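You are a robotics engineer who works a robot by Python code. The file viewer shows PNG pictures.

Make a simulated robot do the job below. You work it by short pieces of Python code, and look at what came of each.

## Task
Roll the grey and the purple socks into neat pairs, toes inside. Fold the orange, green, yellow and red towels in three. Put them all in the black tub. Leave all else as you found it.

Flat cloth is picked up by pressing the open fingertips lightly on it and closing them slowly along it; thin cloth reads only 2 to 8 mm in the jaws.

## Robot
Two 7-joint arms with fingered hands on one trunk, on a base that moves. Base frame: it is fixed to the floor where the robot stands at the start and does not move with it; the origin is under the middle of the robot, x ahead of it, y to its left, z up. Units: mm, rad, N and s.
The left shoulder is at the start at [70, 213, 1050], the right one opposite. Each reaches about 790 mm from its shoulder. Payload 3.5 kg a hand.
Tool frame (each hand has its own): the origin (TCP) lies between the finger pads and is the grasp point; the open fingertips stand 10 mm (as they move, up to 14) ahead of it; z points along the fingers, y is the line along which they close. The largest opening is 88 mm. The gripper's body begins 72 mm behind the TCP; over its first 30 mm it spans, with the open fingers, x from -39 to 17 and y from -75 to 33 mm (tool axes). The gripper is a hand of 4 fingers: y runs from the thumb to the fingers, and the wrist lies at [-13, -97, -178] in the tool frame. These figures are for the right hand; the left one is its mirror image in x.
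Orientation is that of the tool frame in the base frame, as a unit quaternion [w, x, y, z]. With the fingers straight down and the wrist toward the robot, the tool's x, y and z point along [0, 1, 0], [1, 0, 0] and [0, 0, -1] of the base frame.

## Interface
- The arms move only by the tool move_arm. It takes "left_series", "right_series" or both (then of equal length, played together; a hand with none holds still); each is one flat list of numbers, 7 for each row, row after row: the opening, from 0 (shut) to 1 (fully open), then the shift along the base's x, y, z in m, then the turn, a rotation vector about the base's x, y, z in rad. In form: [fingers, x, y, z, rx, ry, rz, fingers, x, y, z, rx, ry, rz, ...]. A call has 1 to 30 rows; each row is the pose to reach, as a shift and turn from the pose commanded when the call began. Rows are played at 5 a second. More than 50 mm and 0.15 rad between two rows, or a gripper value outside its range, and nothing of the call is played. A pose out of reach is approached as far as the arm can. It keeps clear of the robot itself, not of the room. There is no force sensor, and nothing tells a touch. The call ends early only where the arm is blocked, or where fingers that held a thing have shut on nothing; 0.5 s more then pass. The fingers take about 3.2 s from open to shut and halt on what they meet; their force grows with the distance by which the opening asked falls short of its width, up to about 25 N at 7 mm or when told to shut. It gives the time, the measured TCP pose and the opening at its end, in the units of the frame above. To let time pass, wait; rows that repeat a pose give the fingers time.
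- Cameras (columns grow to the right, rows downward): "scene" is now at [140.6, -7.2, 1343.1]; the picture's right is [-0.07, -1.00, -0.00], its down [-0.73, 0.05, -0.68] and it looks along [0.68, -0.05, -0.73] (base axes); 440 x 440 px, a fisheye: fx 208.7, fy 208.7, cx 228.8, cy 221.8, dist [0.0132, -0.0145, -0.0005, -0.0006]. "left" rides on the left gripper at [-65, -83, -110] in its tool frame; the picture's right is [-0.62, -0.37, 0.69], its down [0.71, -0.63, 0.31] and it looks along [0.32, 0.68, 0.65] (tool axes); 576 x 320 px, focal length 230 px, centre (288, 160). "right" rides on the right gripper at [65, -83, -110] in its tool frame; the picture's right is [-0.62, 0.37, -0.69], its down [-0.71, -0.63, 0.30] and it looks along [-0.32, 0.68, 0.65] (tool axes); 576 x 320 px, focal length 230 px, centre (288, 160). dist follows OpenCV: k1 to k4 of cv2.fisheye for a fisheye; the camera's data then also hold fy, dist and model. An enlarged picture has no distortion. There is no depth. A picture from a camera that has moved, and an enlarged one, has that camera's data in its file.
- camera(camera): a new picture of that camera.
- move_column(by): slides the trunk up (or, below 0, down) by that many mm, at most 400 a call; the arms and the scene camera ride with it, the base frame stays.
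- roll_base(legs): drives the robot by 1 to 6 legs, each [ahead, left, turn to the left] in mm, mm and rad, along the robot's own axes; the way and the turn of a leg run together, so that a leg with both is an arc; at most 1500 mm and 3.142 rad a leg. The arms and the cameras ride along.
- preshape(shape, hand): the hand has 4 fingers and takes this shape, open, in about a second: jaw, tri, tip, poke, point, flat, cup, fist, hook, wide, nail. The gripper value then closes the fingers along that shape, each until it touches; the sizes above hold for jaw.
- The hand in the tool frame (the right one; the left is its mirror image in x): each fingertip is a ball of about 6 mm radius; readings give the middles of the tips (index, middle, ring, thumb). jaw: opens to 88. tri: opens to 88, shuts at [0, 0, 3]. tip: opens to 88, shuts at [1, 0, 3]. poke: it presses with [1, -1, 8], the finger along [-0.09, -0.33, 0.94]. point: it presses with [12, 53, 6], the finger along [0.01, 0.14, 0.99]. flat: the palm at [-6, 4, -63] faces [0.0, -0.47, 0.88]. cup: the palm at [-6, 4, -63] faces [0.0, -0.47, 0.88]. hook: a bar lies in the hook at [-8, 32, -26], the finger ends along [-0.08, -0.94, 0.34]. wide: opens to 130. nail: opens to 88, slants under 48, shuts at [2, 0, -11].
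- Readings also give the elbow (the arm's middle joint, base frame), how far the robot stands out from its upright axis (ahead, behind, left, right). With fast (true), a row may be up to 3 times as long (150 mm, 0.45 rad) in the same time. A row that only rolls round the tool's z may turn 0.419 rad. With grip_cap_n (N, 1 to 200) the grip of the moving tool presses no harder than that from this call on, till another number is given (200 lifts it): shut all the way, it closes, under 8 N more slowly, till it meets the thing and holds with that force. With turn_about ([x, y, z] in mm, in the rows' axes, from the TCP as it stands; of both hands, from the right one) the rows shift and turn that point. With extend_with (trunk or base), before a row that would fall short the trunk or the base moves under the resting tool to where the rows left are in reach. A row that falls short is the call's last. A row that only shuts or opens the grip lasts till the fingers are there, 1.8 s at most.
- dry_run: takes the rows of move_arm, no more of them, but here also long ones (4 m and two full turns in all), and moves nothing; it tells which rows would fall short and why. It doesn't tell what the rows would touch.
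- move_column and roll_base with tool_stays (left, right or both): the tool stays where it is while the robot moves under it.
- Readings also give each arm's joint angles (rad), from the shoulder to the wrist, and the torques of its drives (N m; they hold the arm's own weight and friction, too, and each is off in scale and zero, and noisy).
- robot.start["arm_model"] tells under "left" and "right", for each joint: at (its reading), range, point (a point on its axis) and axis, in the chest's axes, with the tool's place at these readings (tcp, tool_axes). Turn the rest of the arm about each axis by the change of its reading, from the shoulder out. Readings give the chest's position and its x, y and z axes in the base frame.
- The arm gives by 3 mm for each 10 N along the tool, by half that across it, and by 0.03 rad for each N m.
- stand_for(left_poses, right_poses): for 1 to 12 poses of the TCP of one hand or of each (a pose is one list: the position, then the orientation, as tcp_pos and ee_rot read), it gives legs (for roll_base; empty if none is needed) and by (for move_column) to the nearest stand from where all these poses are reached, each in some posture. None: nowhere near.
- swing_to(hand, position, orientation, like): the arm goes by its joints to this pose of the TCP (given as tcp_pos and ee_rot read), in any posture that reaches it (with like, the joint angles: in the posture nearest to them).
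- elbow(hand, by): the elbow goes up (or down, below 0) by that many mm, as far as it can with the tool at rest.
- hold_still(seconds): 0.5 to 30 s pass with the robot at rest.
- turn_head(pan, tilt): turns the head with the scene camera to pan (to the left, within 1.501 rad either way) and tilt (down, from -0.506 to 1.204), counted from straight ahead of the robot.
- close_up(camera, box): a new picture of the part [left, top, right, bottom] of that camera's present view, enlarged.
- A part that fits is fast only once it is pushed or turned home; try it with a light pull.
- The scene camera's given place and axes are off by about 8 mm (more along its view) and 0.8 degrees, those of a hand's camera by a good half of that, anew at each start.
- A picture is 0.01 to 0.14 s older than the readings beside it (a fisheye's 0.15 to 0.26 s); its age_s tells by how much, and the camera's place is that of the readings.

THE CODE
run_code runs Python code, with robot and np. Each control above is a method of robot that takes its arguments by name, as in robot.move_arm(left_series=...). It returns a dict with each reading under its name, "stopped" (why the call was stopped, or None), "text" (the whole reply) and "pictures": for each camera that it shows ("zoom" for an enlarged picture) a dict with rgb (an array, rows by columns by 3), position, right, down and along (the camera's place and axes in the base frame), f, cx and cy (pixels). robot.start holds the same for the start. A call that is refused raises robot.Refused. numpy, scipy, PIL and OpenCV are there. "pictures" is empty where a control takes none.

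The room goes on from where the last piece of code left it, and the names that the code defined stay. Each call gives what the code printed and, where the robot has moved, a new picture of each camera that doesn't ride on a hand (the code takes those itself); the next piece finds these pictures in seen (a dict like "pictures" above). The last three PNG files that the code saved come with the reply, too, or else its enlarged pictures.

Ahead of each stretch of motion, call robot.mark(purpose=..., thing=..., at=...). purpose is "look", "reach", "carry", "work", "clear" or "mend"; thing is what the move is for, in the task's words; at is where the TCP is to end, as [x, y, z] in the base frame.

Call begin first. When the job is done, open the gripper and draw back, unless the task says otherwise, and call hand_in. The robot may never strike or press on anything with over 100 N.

Request:
begin()

```text
The code runs in /workdir/runs/start0.
time_s: 0.0
left_tcp_pos: [561.2, 17.7, 1047.4]
left_ee_rot: [0.0, 0.708, 0.706, 0.001]
left_grip_width: 87.6
left_shape: jaw
left_fingertips: [[-5.0, 48.6, 2.2], [8.7, 50.2, 3.3], [22.7, 50.2, 0.2], [0.6, -49.9, 1.8]]
left_joint angles: [2.595, -0.021, 0.805, 1.447, 0.834, -0.461, -0.08]
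left_joint torques: [11.97, 3.32, 1.75, -4.71, 0.0, 0.47, 0.05]
left_elbow: [240.1, 186.0, 1290.9]
right_tcp_pos: [424.0, -367.5, 962.6]
right_ee_rot: [-0.004, 0.709, 0.705, 0.002]
right_grip_width: 87.6
right_shape: jaw
right_fingertips: [[4.8, 48.9, 2.0], [-9.3, 49.8, 2.3], [-22.8, 50.0, 0.0], [-0.3, -48.7, 0.8]]
right_joint angles: [2.639, -0.171, -1.072, 2.168, -1.002, -0.126, -0.347]
right_joint torques: [8.19, -1.93, -3.93, -3.11, -0.1, 0.4, -0.09]
right_elbow: [224.0, -188.1, 1301.0]
trunk travel left (down, up): [-613.0, 227.0]
robot x, y, heading: [-3.0, -3.0, 0.002]
stands out: [630.0, 260.0, 280.0, 420.0]
chest position: [3.0, -0.9, 1049.4]
chest axes: [[1.0, 0.0, -0.0028], [0.0, 1.0, 0.0008], [0.0028, -0.0008, 1.0]]
head pan, tilt: [-0.07, 0.817]
at 0 s; pictures: scene
```

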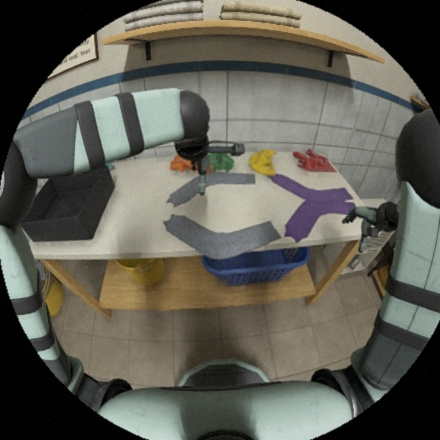

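```python
import pickle, os
from PIL import Image
print(robot.start.keys())
print(robot.start['arm_model'])
def save(p,name,scale=1):
    im=Image.fromarray(np.asarray(p['rgb']).astype(np.uint8))
    if scale!=1: im=im.resize((int(im.width*scale),int(im.height*scale)),Image.LANCZOS)
    im.save(name)
p=robot.start['pictures']['scene']
print({k:v for k,v in p.items() if k!='rgb'})
r=robot.close_up(camera='scene',box=[130,120,390,280])
print(r['text'])
z=r['pictures']['zoom']
print({k:v for k,v in z.items() if k!='rgb'}, z['rgb'].shape)
save(z,'a.png')
r=robot.camera(camera='left'); save(r['pictures']['left'],'l.png',1.5)
r=robot.camera(camera='right'); save(r['pictures']['right'],'r.png',1.5)
```

```text
dict_keys(['stopped', 'text', 'time_s', 'left_tcp_pos', 'left_ee_rot', 'left_grip_width', 'left_shape', 'left_fingertips', 'left_joint angles', 'left_joint torques', 'left_elbow', 'right_tcp_pos', 'right_ee_rot', 'right_grip_width', 'right_shape', 'right_fingertips', 'right_joint angles', 'right_joint torques', 'right_elbow', 'trunk travel left (down, up)', 'robot x, y, heading', 'stands out', 'chest position', 'chest axes', 'head pan, tilt', 'pictures', 'arm_model'])
{'left': {'at': [2.59618, -0.02042, 0.80442, 1.44601, 0.83479, -0.45989, -0.07976], 'range': [[-1.15192, 2.96706], [-0.40143, 2.56563], [-2.56563, 2.56563], [0.03491, 2.51327], [-1.46608, 1.46608], [-2.00713, 2.00713], [-3.00197, 3.00197]], 'point': [[67.0, 146.3, 0.2], [67.0, 213.8, 0.2], [112.7, 212.0, 76.0], [236.3, 187.1, 242.1], [392.2, 30.2, 210.3], [457.0, 32.5, 178.3], [490.4, 32.3, 134.6]], 'axis': [[0.0, -1.0, 0.0008], [-0.8564, 0.0004, 0.5164], [-0.5163, 0.0197, -0.8562], [0.6242, 0.6931, -0.3605], [0.4393, 0.0701, 0.8956], [0.0597, -0.997, 0.0488], [-0.6082, 0.0024, 0.7938]], 'slides': [False, False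, False, False, False, False, False], 'tcp': [555.3, 19.5, 1.2], 'tool_axes': [[0.0035, 1.0, -0.0004], [1.0, -0.0035, 0.008], [0.008, -0.0004, -1.0]]}, 'right': {'at': [2.63894, -0.17104, -1.07111, 2.16857, -1.00112, -0.12514, -0.3468], 'range': [[-1.15192, 2.96706], [-0.40143, 2.56563], [-2.56563, 2.56563], [0.03491, 2.51327], [-1.46608, 1.46608], [-2.00713, 2.00713], [-3.00197, 3.00197]], 'point': [[67.0, -144.5, 0.5], [67.0, -212.0, 0.5], [108.8, -196.9, 77.1], [220.6, -186.6, 252.9], [271.2, -376.3, 146.2], [321.2, -379.2, 94.1], [354.4, -379.1, 50.2]], 'axis': [[0.0, -1.0, 0.0008], [0.8777, -0.0004, -0.4792], [0.4722, 0.171, 0.8647], [0.7312, 0.4718, -0.4926], [-0.6674, 0.3454, -0.6598], [-0.2755, -0.9376, -0.2122], [0.6032, 0.0032, -0.7976]], 'slides': [False, False, False, False, False, False, False], 'tcp': [418.5, -365.7, -83.5], 'tool_axes': [[0.0048, 1.0, 0.0076], [1.0, -0.0048, 0.0018], [0.0018, 0.0076, -1.0]]}}
{'position': array([ 140.6,   -7.2, 1343.1]), 'right': array([-6.960e-02, -9.976e-01, -6.000e-04]), 'down': array([-0.7297,  0.0514, -0.6819]), 'along': array([ 0.6803, -0.047 , -0.7315]), 'f': 208.7, 'cx': 228.8, 'cy': 221.8, 'fy': 208.7, 'dist': array([ 0.0132, -0.0145, -0.0005, -0.0006]), 'model': 'fisheye', 'age_s': 0.169}
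1.27 times; it has an f, cx and cy of its own
{'position': array([ 140.6,   -7.2, 1343.1]), 'right': array([-6.960e-02, -9.976e-01, -6.000e-04]), 'down': array([-0.7297,  0.0514, -0.6819]), 'along': array([ 0.6803, -0.047 , -0.7315]), 'f': 265.9, 'cx': 148.8, 'cy': 263.4, 'age_s': 0.169} (440, 440, 3)
at 0 s; pictures: a.png, l.png, r.png
```

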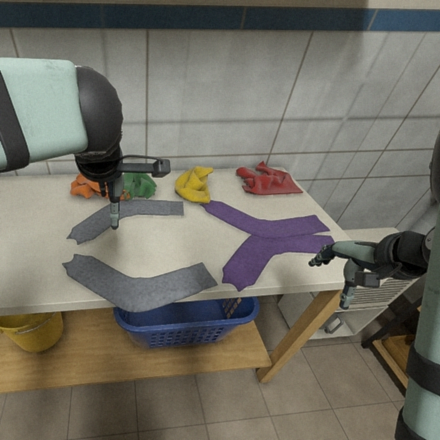

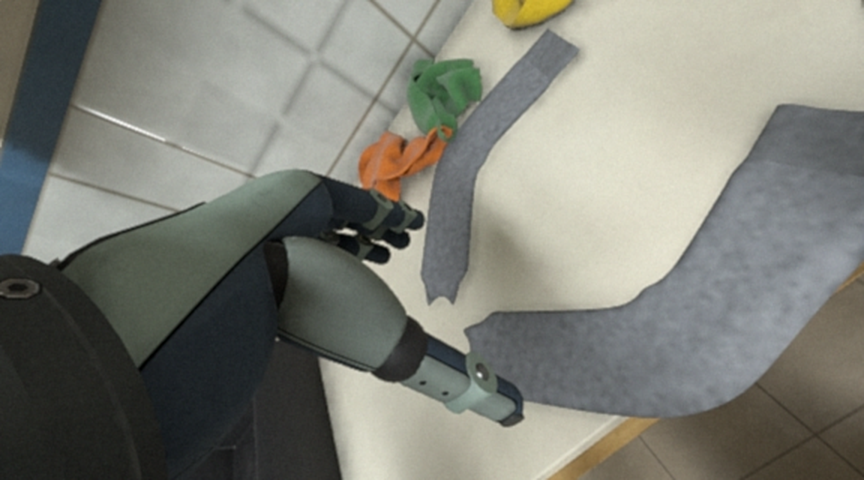

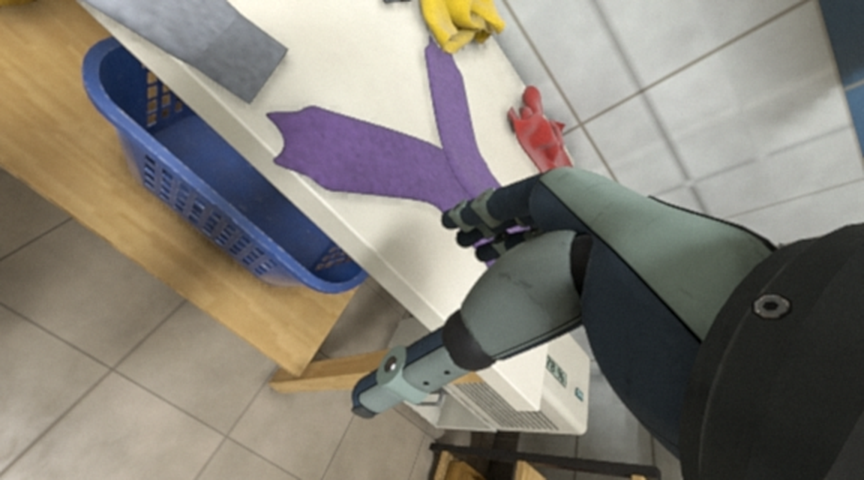

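```python
Z={}
for n,b in [('a',[150,130,260,240]),('b',[245,130,365,250]),('c',[0,130,170,280])]:
    r=robot.close_up(camera='scene',box=b)
    z=r['pictures']['zoom']; Z[n]=z
    print(r['text'],z['rgb'].shape,z['f'],z['cx'],z['cy'])
    save(z,n+'.png',2)
```

```text
3.59 times; it has an f, cx and cy of its own (440, 440, 3) 750.0 318.9 371.1
2.81 times; it has an f, cx and cy of its own (440, 440, 3) 586.2 -45.8 336.9
0.49 times; it has an f, cx and cy of its own (440, 440, 3) 102.6 219.8 219.8
at 0 s; pictures: a.png, b.png, c.png
```

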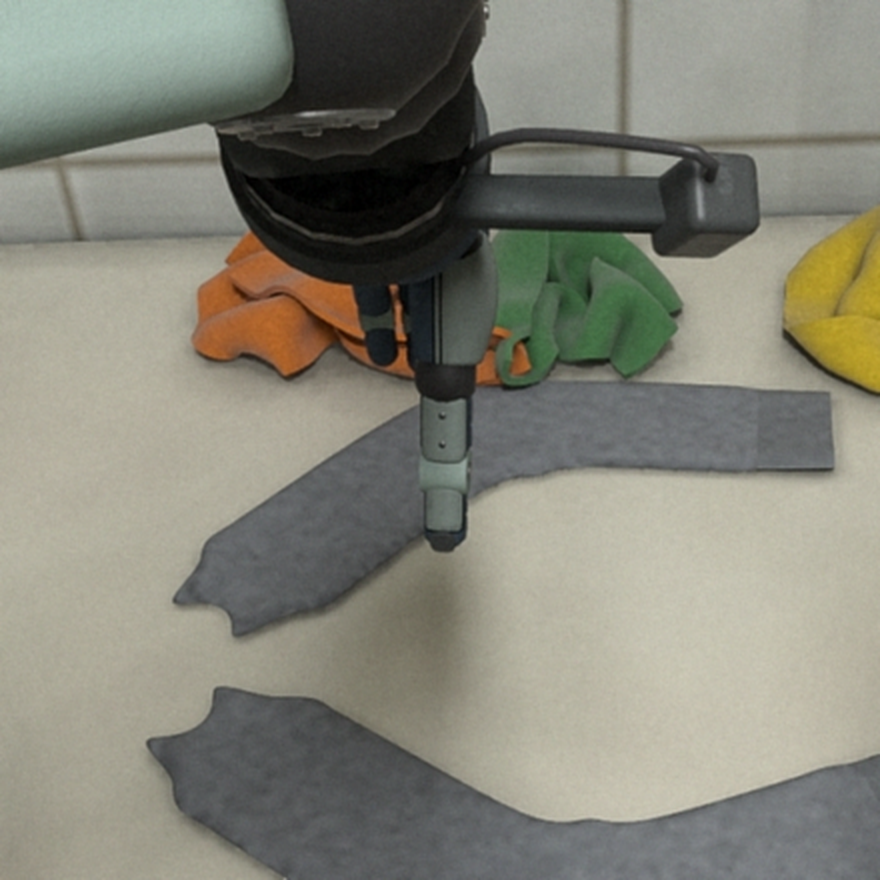

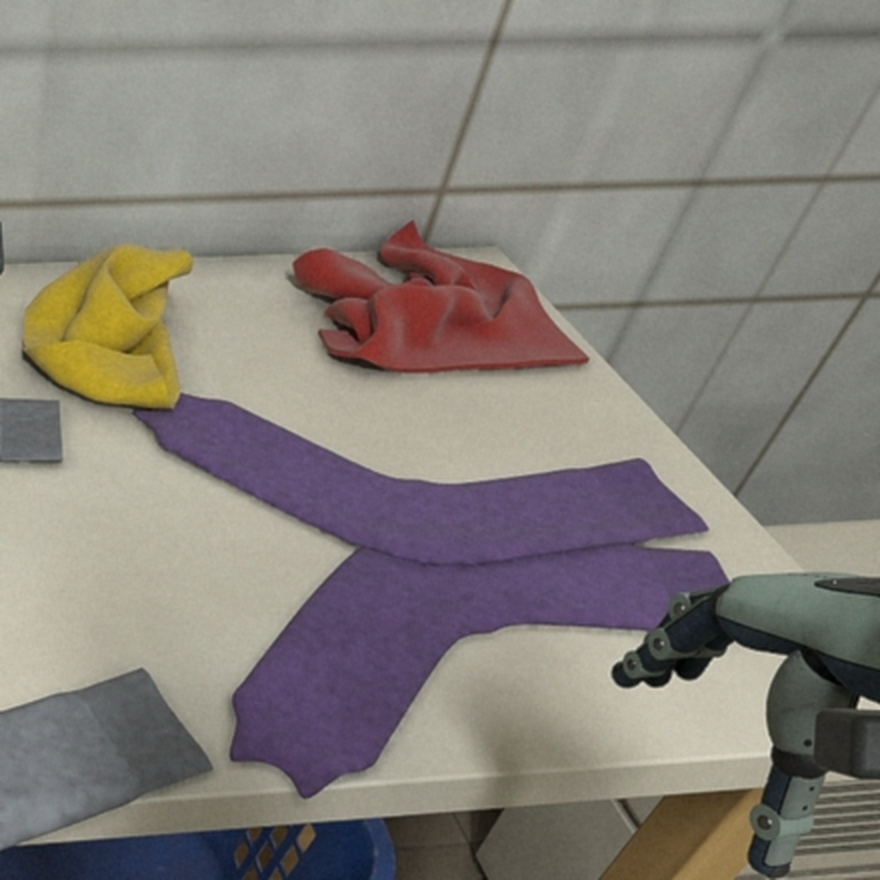

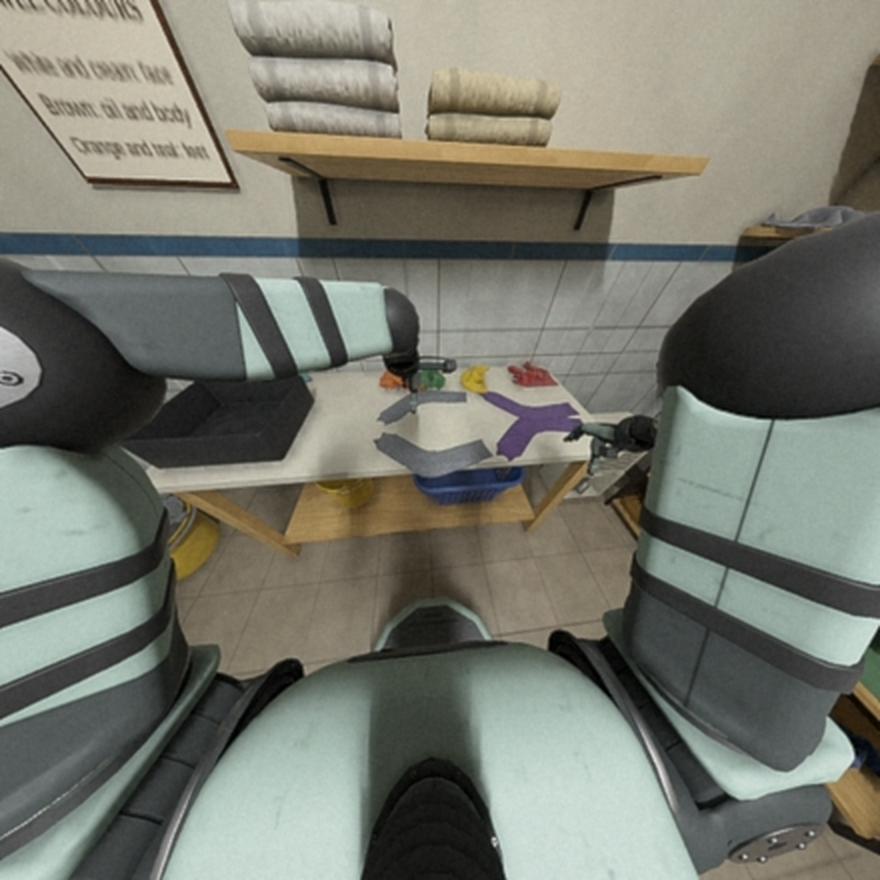

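```python
import cv2
from scipy.spatial.transform import Rotation as Rot
def ray(p,u,v):
    x=(u-p['cx'])/p['f']; y=(v-p['cy'])/p.get('fy',p['f'])
    if p.get('model')=='fisheye':
        rd=np.hypot(x,y); th=rd; k=p['dist']
        for _ in range(20):
            th=rd/(1+k[0]*th**2+k[1]*th**4+k[2]*th**6+k[3]*th**8)
        d=np.array([np.sin(th)*x/max(rd,1e-9),np.sin(th)*y/max(rd,1e-9),np.cos(th)])
    else: d=np.array([x,y,1.])
    w=d[0]*np.array(p['right'])+d[1]*np.array(p['down'])+d[2]*np.array(p['along'])
    return np.array(p['position'],float),w/np.linalg.norm(w)
def proj(p,P):
    P=np.asarray(P,float)-np.array(p['position'])
    x=P@np.array(p['right']); y=P@np.array(p['down']); z=P@np.array(p['along'])
    if p.get('model')=='fisheye':
        r=np.hypot(x,y); th=np.arctan2(r,z); k=p['dist']
        td=th*(1+k[0]*th**2+k[1]*th**4+k[2]*th**6+k[3]*th**8)
        return p['cx']+p['f']*td*x/np.maximum(r,1e-9), p['cy']+p['fy']*td*y/np.maximum(r,1e-9)
    zz=np.where(z>1,z,np.nan)
    return p['cx']+p['f']*x/zz, p['cy']+p['f']*y/zz
def onz(p,u,v,z):
    o,d=ray(p,u,v); return o+d*(z-o[2])/d[2]
def tri(obs):
    A=np.zeros((3,3));b=np.zeros(3);rs=[]
    for p,u,v in obs:
        o,d=ray(p,u,v);M=np.eye(3)-np.outer(d,d);A+=M;b+=M@o;rs.append((o,M))
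    X=np.linalg.solve(A,b)
    return X.round(1),[round(float(np.linalg.norm(M@(X-o))),1) for o,M in rs]
L0=robot.camera(camera='left')['pictures']['left'];R0=robot.camera(camera='right')['pictures']['right']
a,b=Z['a'],Z['b']
def h(u,v,s): return ((u+.5)/s-.5,(v+.5)/s-.5)
print('grey near cuff far corner',tri([(b,*h(142,669,2)),(R0,*h(288,50,1.5)),(L0,*h(779,104,1.5))]))
print('grey near cuff near corner',tri([(b,*h(213,769,2)),(R0,*h(250,102,1.5))]))
print('purple toe',tri([(b,*h(305,798,2)),(R0,*h(274,162,1.5))]))
print('purple toe2',tri([(b,*h(231,758,2)),(R0,*h(267,114,1.5))]))
print('far grey cuff',tri([(a,*h(831,393,2)),(L0,*h(549,29,1.5))]))
print('far grey cuff',tri([(a,*h(834,468,2)),(L0,*h(579,50,1.5))]))
print('far grey toe',tri([(a,*h(174,601,2)),(L0,*h(429,305,1.5))]))
print('far grey toe',tri([(a,*h(235,636,2)),(L0,*h(452,303,1.5))]))
print('near grey toe',tri([(a,*h(147,741,2)),(L0,*h(464,330,1.5))]))
```

```text
grey near cuff far corner (array([ 628.8, -195. ,  819.7]), [11.1, 0.6, 10.6])
grey near cuff near corner (array([ 560.7, -215.8,  802.3]), [4.2, 4.2])
purple toe (array([ 538.9, -265.5,  796.9]), [3.5, 3.5])
purple toe2 (array([ 569.4, -229.6,  799. ]), [3.2, 3.2])
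far grey cuff (array([ 812.9, -159.7,  896.7]), [10.0, 10.0])
far grey cuff (array([ 808.6, -168.2,  850.5]), [11.3, 11.3])
far grey toe (array([795.2, 209.3, 771.9]), [4.4, 4.4])
far grey toe (array([767.5, 172.4, 768.8]), [4.1, 4.1])
near grey toe (array([793.8, 246.9, 655.2]), [9.9, 9.9])
at 0 s; pictures: none, as the robot has not moved
```

```python
TZ=798
from PIL import ImageDraw
def ortho(p,xr,yr,z=None,s=1.0,grid=50,name=None,marks=None):
    z=TZ if z is None else z
    xs=np.arange(xr[1],xr[0],-1/s); ys=np.arange(yr[1],yr[0],-1/s)
    Y,X=np.meshgrid(ys,xs)
    P=np.stack([X,Y,np.full_like(X,z)],-1)
    u,v=proj(p,P)
    u=np.nan_to_num(u,nan=-10);v=np.nan_to_num(v,nan=-10)
    im=cv2.remap(np.asarray(p['rgb']).astype(np.uint8),u.astype(np.float32),v.astype(np.float32),cv2.INTER_CUBIC)
    raw=im.copy()
    I=Image.fromarray(im); d=ImageDraw.Draw(I,'RGBA')
    if grid:
        for x in range(int(np.ceil(xr[0]/grid)*grid),int(xr[1]),grid):
            r=(xr[1]-x)*s; d.line([(0,r),(I.width,r)],fill=(0,120,255,70)); d.text((2,r-11),str(x),fill=(255,0,0,255))
        for y in range(int(np.ceil(yr[0]/grid)*grid),int(yr[1]),grid):
            c=(yr[1]-y)*s; d.line([(c,0),(c,I.height)],fill=(0,120,255,70)); d.text((c+2,2),str(y),fill=(255,0,0,255))
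    for m in marks or []:
        c=(yr[1]-m[1])*s; r=(xr[1]-m[0])*s; d.ellipse([c-3,r-3,c+3,r+3],outline=(255,0,0,255))
    if name: I.save(name)
    return raw
S0=robot.camera(camera='scene')['pictures']['scene']
ortho(S0,(400,1200),(-750,950),s=0.8,grid=100,name='a.png')
zz=robot.close_up(camera='scene',box=[150,110,380,270])['pictures']['zoom']
ortho(zz,(450,1150),(-700,350),s=1.1,name='b.png')
ortho(R0,(450,1150),(-700,350),s=1.1,name='c.png')
```

```text
at 0 s; pictures: a.png, b.png, c.png
```

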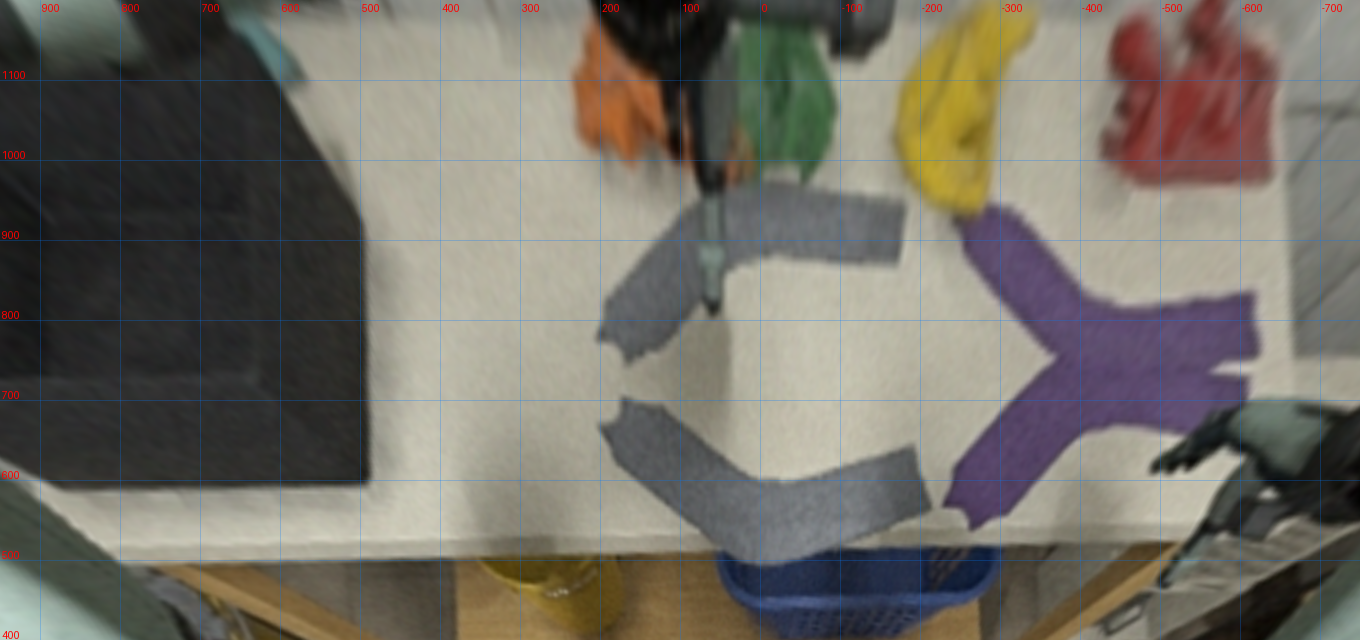

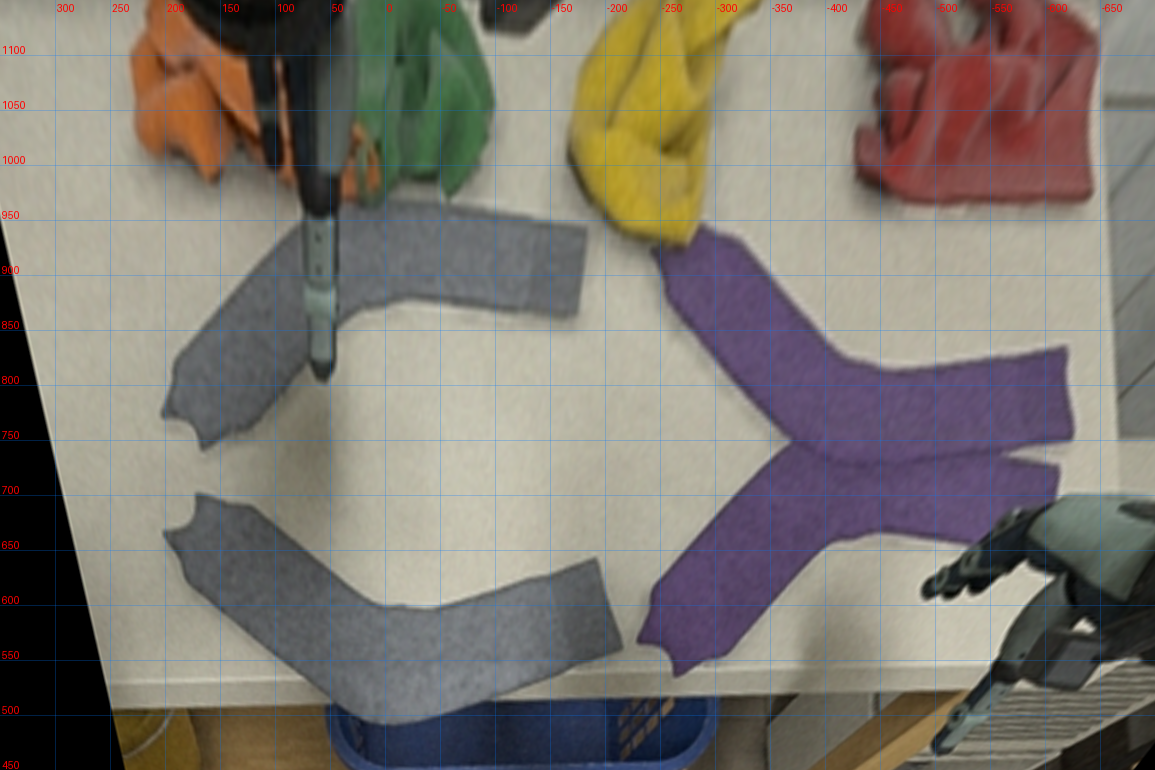

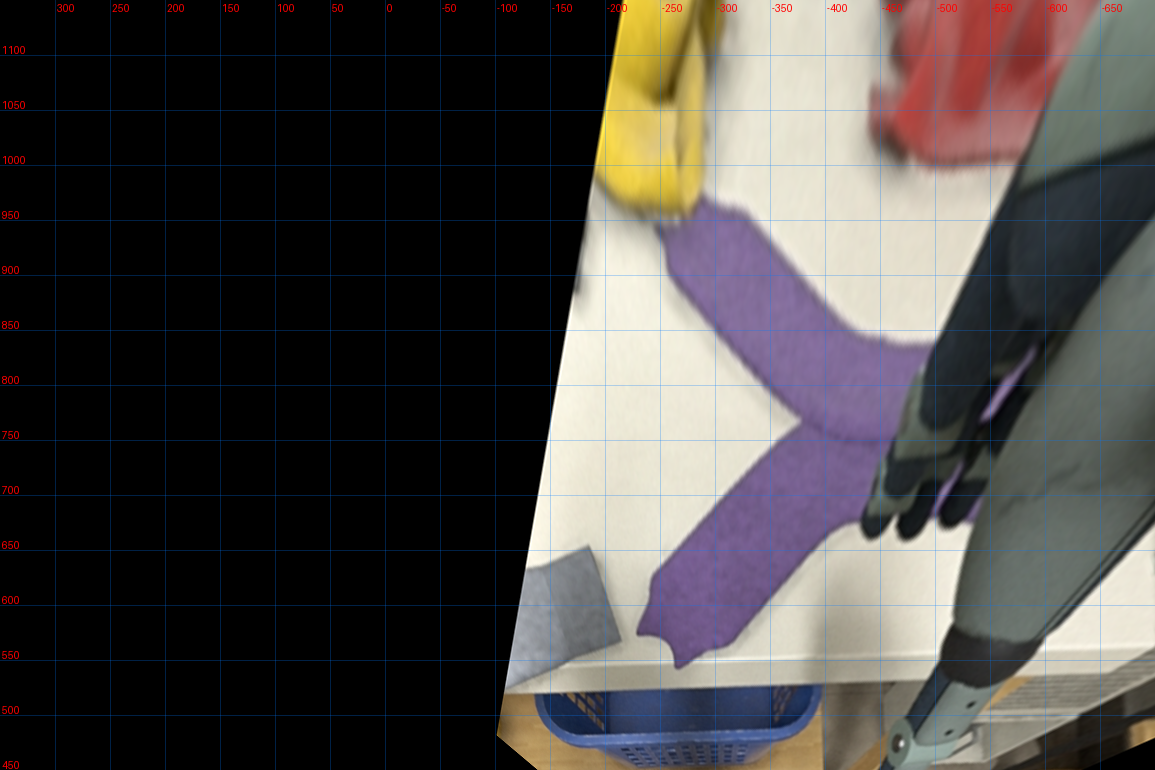

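```python
import time
for z in (0,150,300): print(z,onz(S0,225,360,z).round())
# table legs at the floor
print('legs',onz(S0,108,321,0).round(),onz(S0,310,305,0).round())
AM=robot.start['arm_model']
def fk(hand,q):
    m=AM[hand]; R=np.eye(3); t=np.zeros(3); pts=[];axs=[]
    for i in range(7):
        a=np.array(m['axis'][i]);a=a/np.linalg.norm(a);p=np.array(m['point'][i])
        pts.append(R@p+t);axs.append(R@a)
        Ri=Rot.from_rotvec(a*(q[i]-m['at'][i])).as_matrix()
        t=t+R@(p-Ri@p); R=R@Ri
    return R@np.array(m['tcp'])+t, R@np.array(m['tool_axes']).T, np.array(pts),np.array(axs)
for hnd in ('left','right'):
    P,R,pts,axs=fk(hnd,robot.start[hnd+'_joint angles']); print(P,R.round(3),np.linalg.norm(pts[3]-pts[1]),np.linalg.norm(pts[5]-pts[3]))
Q0=[0,0.7071,0.7071,0]
print(robot.stand_for(left_poses=[[700,170,805]+Q0,[750,150,805]+Q0,[850,150,1000]+Q0],right_poses=[[640,-180,805]+Q0,[865,-165,805]+Q0,[950,-165,1000]+Q0])['text'])
r=robot.close_up(camera='scene',box=[60,140,140,220]); save(r['pictures']['zoom'],'a.png',2)
r=robot.close_up(camera='scene',box=[170,230,290,400]); save(r['pictures']['zoom'],'b.png',1.5)
ortho(L0,(450,1150),(-400,650),s=1.1,name='c.png');
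```

```text
0 [263.   8.   0.]
150 [249.   6. 150.]
300 [236.   5. 300.]
legs [498. 820.   0.] [ 564. -600.    0.]
[5.54724705e+02 1.89485680e+01 1.61294556e-01] [[ 0.006  1.     0.005]
 [ 1.    -0.006  0.   ]
 [ 0.     0.005 -1.   ]] 296.46414872302773 276.94554997281534
[ 418.45313868 -365.81987719  -83.26418167] [[ 0.004  1.     0.002]
 [ 1.    -0.004  0.008]
 [ 0.008  0.002 -1.   ]] 296.55333804397884 269.0888768304928
legs: [[225.0, 0.0, 0.0], [0.0, 0.0, 0.262]]
by: 100.0
at 0 s; pictures: scene, a.png, b.png, c.png
```

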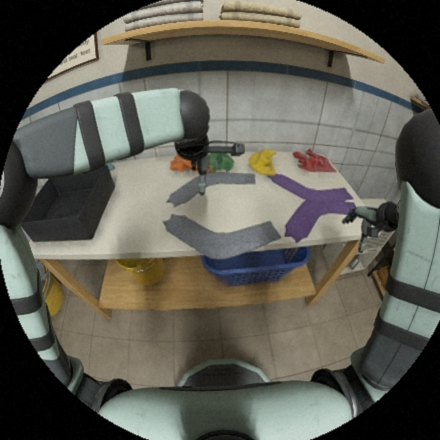

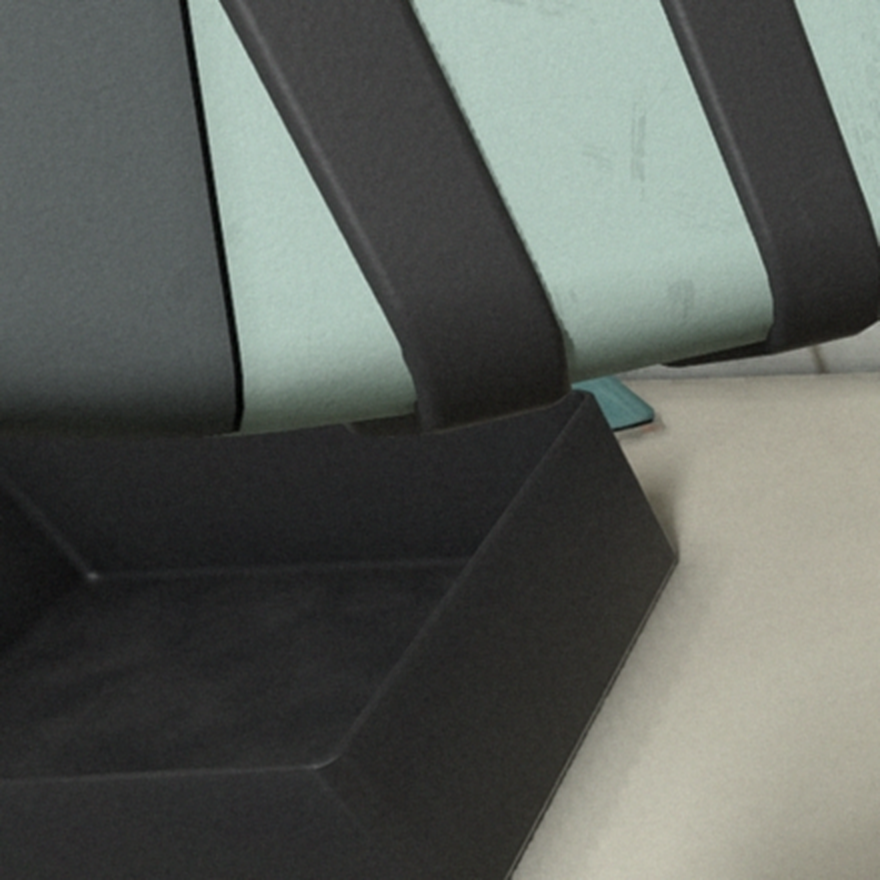

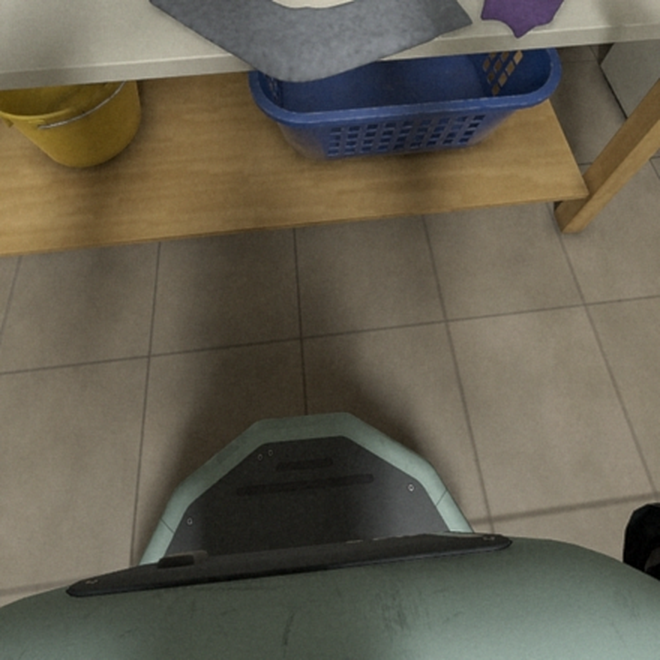

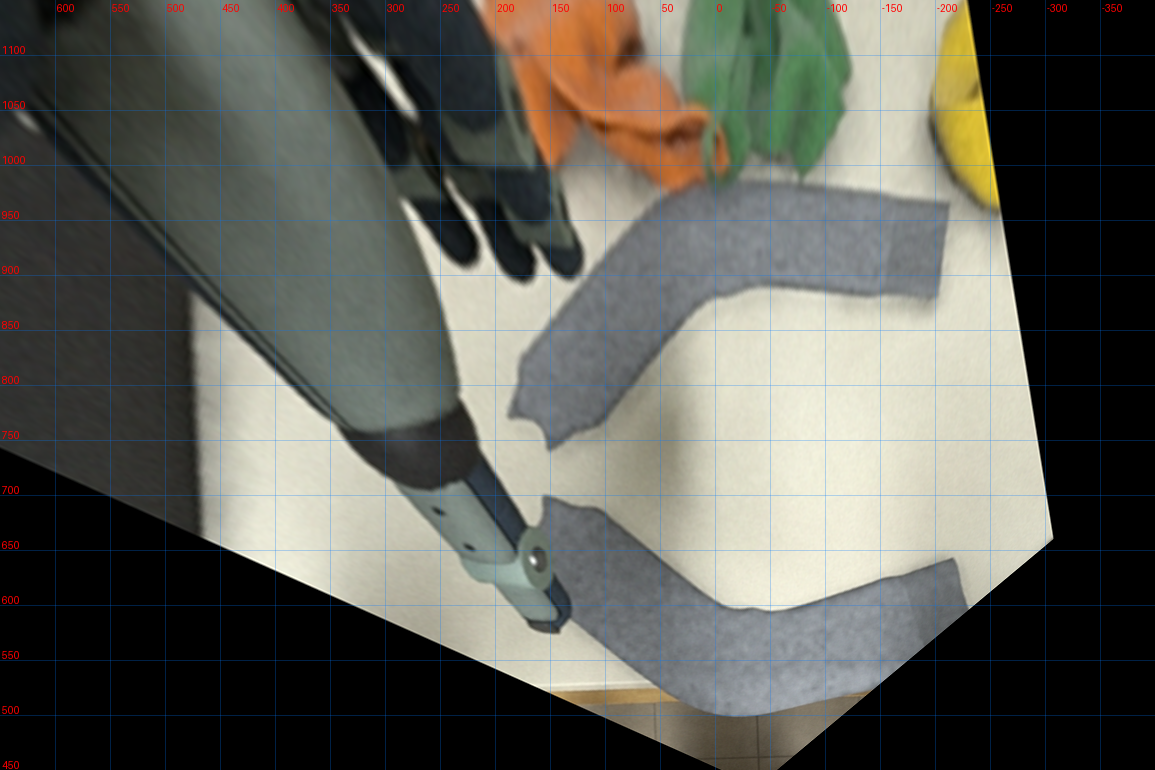

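```python
from scipy.optimize import least_squares
RD=np.array([[0,1,0],[1,0,0],[0,0,-1.]]).T  # columns tool axes
def Rz(a): return Rot.from_rotvec([0,0,a]).as_matrix()
def Ry(a): return Rot.from_rotvec([0,a,0]).as_matrix()
def Rx(a): return Rot.from_rotvec([a,0,0]).as_matrix()
def rodr(a,t):
    K=np.array([[0,-a[2],a[1]],[a[2],0,-a[0]],[-a[1],a[0],0]]); return np.eye(3)+np.sin(t)*K+(1-np.cos(t))*K@K
_AM={h_:dict(ax=np.array([np.array(a)/np.linalg.norm(a) for a in AM[h_]['axis']]),pt=np.array(AM[h_]['point']),at=np.array(AM[h_]['at']),rg=np.array(AM[h_]['range']),tcp=np.array(AM[h_]['tcp']),T=np.array(AM[h_]['tool_axes']).T) for h_ in AM}
def fk(hand,q):
    m=_AM[hand]; R=np.eye(3); t=np.zeros(3); pts=np.zeros((7,3));axs=np.zeros((7,3))
    for i in range(7):
        a=m['ax'][i];p=m['pt'][i]
        pts[i]=R@p+t;axs[i]=R@a
        Ri=rodr(a,q[i]-m['at'][i]); t=t+R@(p-Ri@p); R=R@Ri
    return R@m['tcp']+t, R@m['T'], pts,axs
def ik(hand,P,R,q0=None,it=60,margin=0.06):
    m=_AM[hand]; q=np.array(m['at'] if q0 is None else q0,float); lo=m['rg'][:,0]+margin; hi=m['rg'][:,1]-margin
    for k in range(it):
        p,Rc,pts,axs=fk(hand,q)
        E=R@Rc.T; w=cv2.Rodrigues(E)[0].ravel()
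        e=np.r_[(P-p)/300,w]
        if np.linalg.norm(e)<2e-3: break
        J=np.vstack([np.cross(axs,p-pts).T/300,axs.T])
        act=np.ones(7,bool)
        for _ in range(3):
            Ja=J*act; dq=Ja.T@np.linalg.solve(Ja@Ja.T+2e-3*np.eye(6),e)
            bad=((q<=lo+1e-6)&(dq<0))|((q>=hi-1e-6)&(dq>0))
            if not bad.any(): break
            act&=~bad
        n=np.abs(dq).max(); q=np.clip(q+dq*min(1,0.4/max(n,1e-9)),lo,hi)
    return q,np.linalg.norm(e)
def reach(hand,P,R):
    seeds=[None,[1.2,0.5,-0.6,1.5,-0.5,0.3,0] if hand=='right' else [1.2,0.5,0.6,1.5,0.5,0.3,0]]
    for s in seeds:
        q,e=ik(hand,P,R,s,it=40)
        if e<0.01: return True
    return False
for tz in (1050,1150,1250):
  for hz in (805,1050):
    print('trunk',tz,'tcp z',hz)
    for x in range(750,249,-100):
        print(x,''.join('#' if reach('right',np.array([x,y,hz-tz]),RD) else '.' for y in range(300,-601,-50)))
```

```text
trunk 1050 tcp z 805
750 .........###.......
650 ....#############..
550 ...################
450 ....###############
350 .....###.....######
250 ...............####
trunk 1050 tcp z 1050
750 ...................
650 ......##########...
550 ....###############
450 ....####....#######
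350 ...####......######
250 ...####.......#####
trunk 1150 tcp z 805
750 ...................
650 .....###########...
550 ...################
450 ..#################
350 ..#..##############
250 ..............#####
trunk 1150 tcp z 1050
750 .........###.......
650 .....############..
550 ....###############
450 ...#####..#########
350 ....####.....######
250 ....##.........####
trunk 1250 tcp z 805
750 ...................
650 .......########....
550 ....##############.
450 ...################
350 ..#################
250 ..##.##############
trunk 1250 tcp z 1050
750 ........#####......
650 ....#############..
550 ....###############
450 ....###############
350 ....###.......#####
250 ...............####
at 0 s; pictures: none, as the robot has not moved
```

```python
from scipy.spatial.transform import Slerp
st=dict(robot.start)
def q2R(q): return Rot.from_quat([q[1],q[2],q[3],q[0]]).as_matrix()
def R2q(R): q=Rot.from_matrix(R).as_quat(); return [float(q[3]),float(q[0]),float(q[1]),float(q[2])]
def ori(yaw=0,tilt=0,roll=0):
    # tilt>0: fingers point forward (along the yawed x); roll about the yawed x
    return Rz(yaw)@Rx(roll)@Ry(-tilt)@RD
cmd={}
def sync(hands=('left','right')):
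    for h_ in hands:
        g=cmd[h_][2] if h_ in cmd else 1.0
        cmd[h_]=[np.array(st[h_+'_tcp_pos'],float),q2R(st[h_+'_ee_rot']),g]
sync()
def upd(r):
    for k,v in r.items():
        if k not in('pictures',): st[k]=v
    return r
def show(hands=('left','right')):
    for h_ in hands:
        p=np.array(st[h_+'_tcp_pos']); R=q2R(st[h_+'_ee_rot'])
        print(h_,'tcp',p,'err',(p-cmd[h_][0]).round(1),'rot err',Rot.from_matrix(R@cmd[h_][1].T).as_rotvec().round(3),'w',st[h_+'_grip_width'],'\n   q',st[h_+'_joint angles'],'tq',st[h_+'_joint torques'])
    print('t',st['time_s'],'base',st['robot x, y, heading'],'chest',st['chest position'],'stopped',st['stopped'])
def W(P=None,R=None,g=None,v=None,n=None): return dict(P=None if P is None else np.array(P,float),R=R,g=g,v=v,n=n)
def plan(left=None,right=None,v=40,w=0.13,start=None):
    seqs={h_:s for h_,s in (('left',left),('right',right)) if s}
    N=max(len(s) for s in seqs.values())
    cur={h_:list((start or cmd)[h_]) for h_ in seqs}; out={h_:[] for h_ in seqs}
    for i in range(N):
        tg={};n=1
        for h_,s in seqs.items():
            wp=s[i] if i<len(s) and s[i] is not None else W()
            P=cur[h_][0] if wp['P'] is None else wp['P'];R=cur[h_][1] if wp['R'] is None else wp['R'];g=cur[h_][2] if wp['g'] is None else wp['g']
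            tg[h_]=[P,R,g]
            ang=np.linalg.norm(Rot.from_matrix(R@cur[h_][1].T).as_rotvec())
            n=max(n,int(np.ceil(np.linalg.norm(P-cur[h_][0])/(wp['v'] or v)-1e-6)),int(np.ceil(ang/w-1e-6)),wp['n'] or 1)
        for h_ in seqs:
            rv=Rot.from_matrix(tg[h_][1]@cur[h_][1].T).as_rotvec()
            for k in range(1,n+1):
                t=k/n
                out[h_].append([cur[h_][0]+(tg[h_][0]-cur[h_][0])*t,Rot.from_rotvec(rv*t).as_matrix()@cur[h_][1],cur[h_][2]+(tg[h_][2]-cur[h_][2])*t])
            cur[h_]=tg[h_]
    return out
def rows(h_,poses):
    s=[]
    for P,R,g in poses:
        s+=[float(np.clip(g,0,1))]+list(map(float,(P-cmd[h_][0])/1000))+list(map(float,Rot.from_matrix(R@cmd[h_][1].T).as_rotvec()))
    return s
def play(pl,**kw):
    n=len(next(iter(pl.values()))); i=0
    k=int(np.ceil(n/30)); sz=int(np.ceil(n/k))
    while i<n:
        args={h_+'_series':rows(h_,p[i:i+sz]) for h_,p in pl.items()}
        r=upd(robot.move_arm(**args,**kw))
        for h_,p in pl.items(): cmd[h_]=list(p[min(i+sz,n)-1])
        if r['stopped']:
            print('STOPPED',r['stopped']); sync(list(pl)); return False
        i+=sz
    return True
def go(left=None,right=None,v=40,w=0.13,**kw): return play(plan(left,right,v,w),**kw)
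def dry(pl):
    n=len(next(iter(pl.values()))); idx=np.unique(np.linspace(0,n-1,min(n,30)).round().astype(int))
    r=robot.dry_run(**{h_+'_series':rows(h_,[p[i] for i in idx]) for h_,p in pl.items()})
    print(r['text'][:900])
def local(P,R,base,cz):
    B=Rz(base[2]); return B.T@(np.array(P,float)-np.array([base[0]+5,base[1]+2,cz])),B.T@R
def chk(hand,poses,base,cz,q0=None):
    q=q0 if q0 is not None else st[hand+'_joint angles']; o=[]
    for P,R,*_ in poses:
        p,r=local(P,R,base,cz); q,e=ik(hand,p,r,q,it=80); o.append(round(float(e),3))
    return o
for base in ([225,0,0.0],[225,0,0.15],[225,0,0.28]):
  for cz in (1100,1150):
    print(base,cz,chk('left',[([680,150,805],ori(-.17)),([700,150,1000],ori(-.1)),([895,212,965],ori(.345,.3)),([750,160,810],ori(.345))],base,cz),
      chk('right',[([625,-175,805],ori(-.17)),([680,-175,1000],ori(-.1)),([1013,-116,965],ori(.345,.5)),([868,-168,810],ori(.345))],base,cz))
```

```text
[225, 0, 0.0] 1100 [0.0, 0.002, 0.0, 0.0] [0.001, 0.0, 0.001, 0.0]
[225, 0, 0.0] 1150 [0.001, 0.001, 0.001, 0.0] [0.0, 0.0, 0.002, 0.0]
[225, 0, 0.15] 1100 [0.0, 0.001, 0.001, 0.0] [0.063, 0.059, 0.0, 0.001]
[225, 0, 0.15] 1150 [0.0, 0.001, 0.001, 0.0] [0.002, 0.0, 0.0, 0.0]
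[225, 0, 0.28] 1100 [0.001, 0.001, 0.0, 0.001] [0.134, 0.051, 0.001, 0.0]
[225, 0, 0.28] 1150 [0.0, 0.001, 0.0, 0.001] [0.036, 0.062, 0.002, 0.0]
at 0 s; pictures: none, as the robot has not moved
```

```python
t0=time.time()
robot.mark(purpose='reach',thing='near grey sock',at=[680,150,805])
upd(robot.move_column(by=100))
upd(robot.roll_base(legs=[[225,0,0]]))
sync(); show(); print(time.time()-t0)
def zoom_at(P,half,cam='scene',ref=None):
    # enlarged picture round a world box
    ref=ref or robot.camera(camera=cam)['pictures'][cam]
    P=np.array(P,float); hx,hy=(half,half) if np.isscalar(half) else half
    pts=np.array([P+[a*hx,b*hy,0] for a in(-1,0,1) for b in(-1,0,1)])
    u,v=proj(ref,pts); H,Wd=ref['rgb'].shape[:2]
    box=[max(0,np.nanmin(u)),max(0,np.nanmin(v)),min(Wd-1,np.nanmax(u)),min(H-1,np.nanmax(v))]
    return robot.close_up(camera=cam,box=[int(round(b)) for b in box])['pictures']['zoom']
z=zoom_at([750,0,TZ],(260,260)); save(z,'a.png',2)
ortho(z,(480,1050),(-300,300),s=1.5,name='b.png');
```

```text
left tcp [ 788.6   15.  1147.5] err [0. 0. 0.] rot err [0. 0. 0.] w 87.6 
   q [2.597, -0.021, 0.805, 1.449, 0.836, -0.461, -0.079] tq [12.55, 3.62, 1.9, -4.43, 0.08, 0.56, 0.09]
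right tcp [ 650.3 -369.3 1062.9] err [0. 0. 0.] rot err [0. 0. 0.] w 87.8 
   q [2.639, -0.171, -1.072, 2.169, -1.002, -0.126, -0.347] tq [8.4, -2.27, -4.01, -2.87, -0.15, 0.36, -0.12]
t 4.4 base [228.0, -1.1, -0.005] chest [230.8, -1.5, 1149.7] stopped None
3.215407609939575
at 4 s; pictures: scene, a.png, b.png
```

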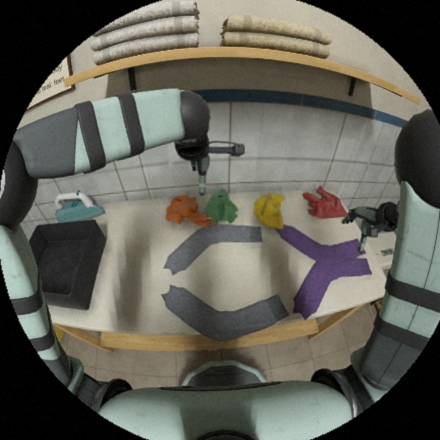

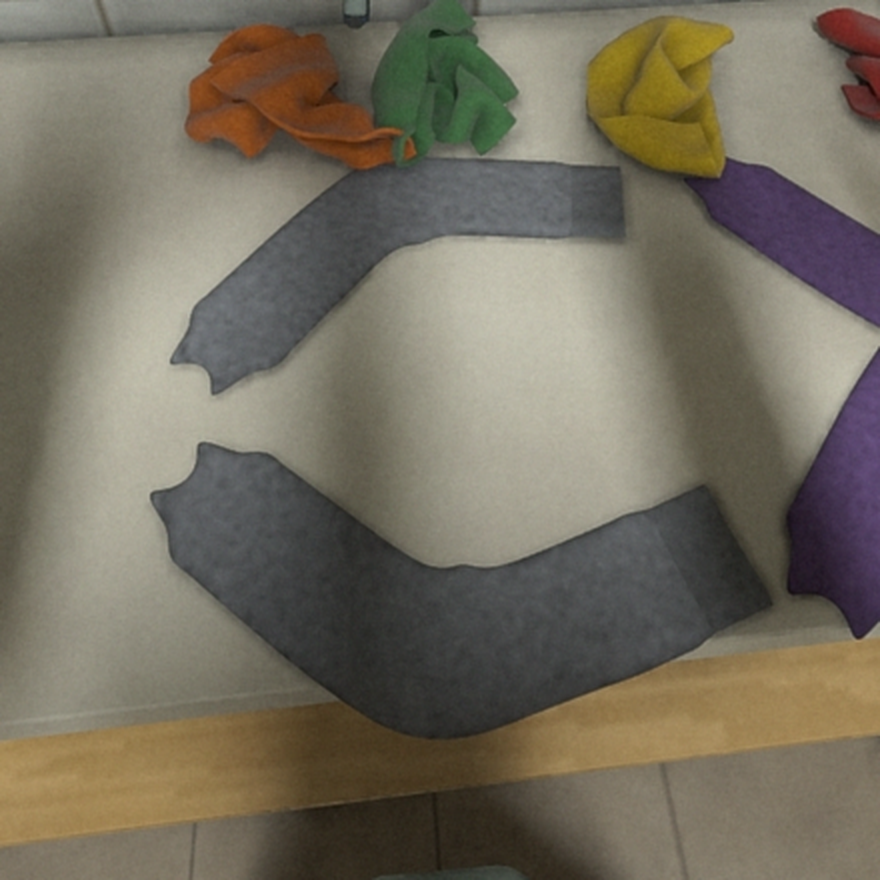

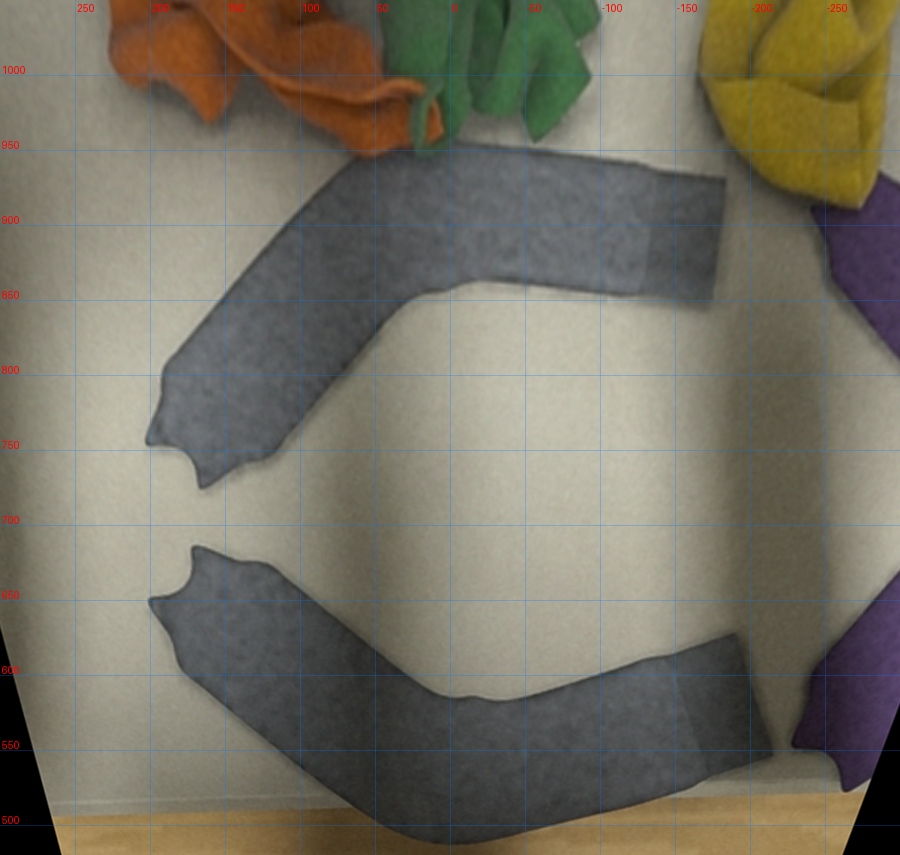

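```python
Z1=z
L1=robot.camera(camera='left')['pictures']['left'];R1=robot.camera(camera='right')['pictures']['right']
save(L1,'l.png',2);save(R1,'r.png',2)
Z1b=zoom_at([750,-430,TZ],(300,260)); save(Z1b,'a.png',2)
st1=dict(st)
```

```text
at 4 s; pictures: l.png, r.png, a.png
```

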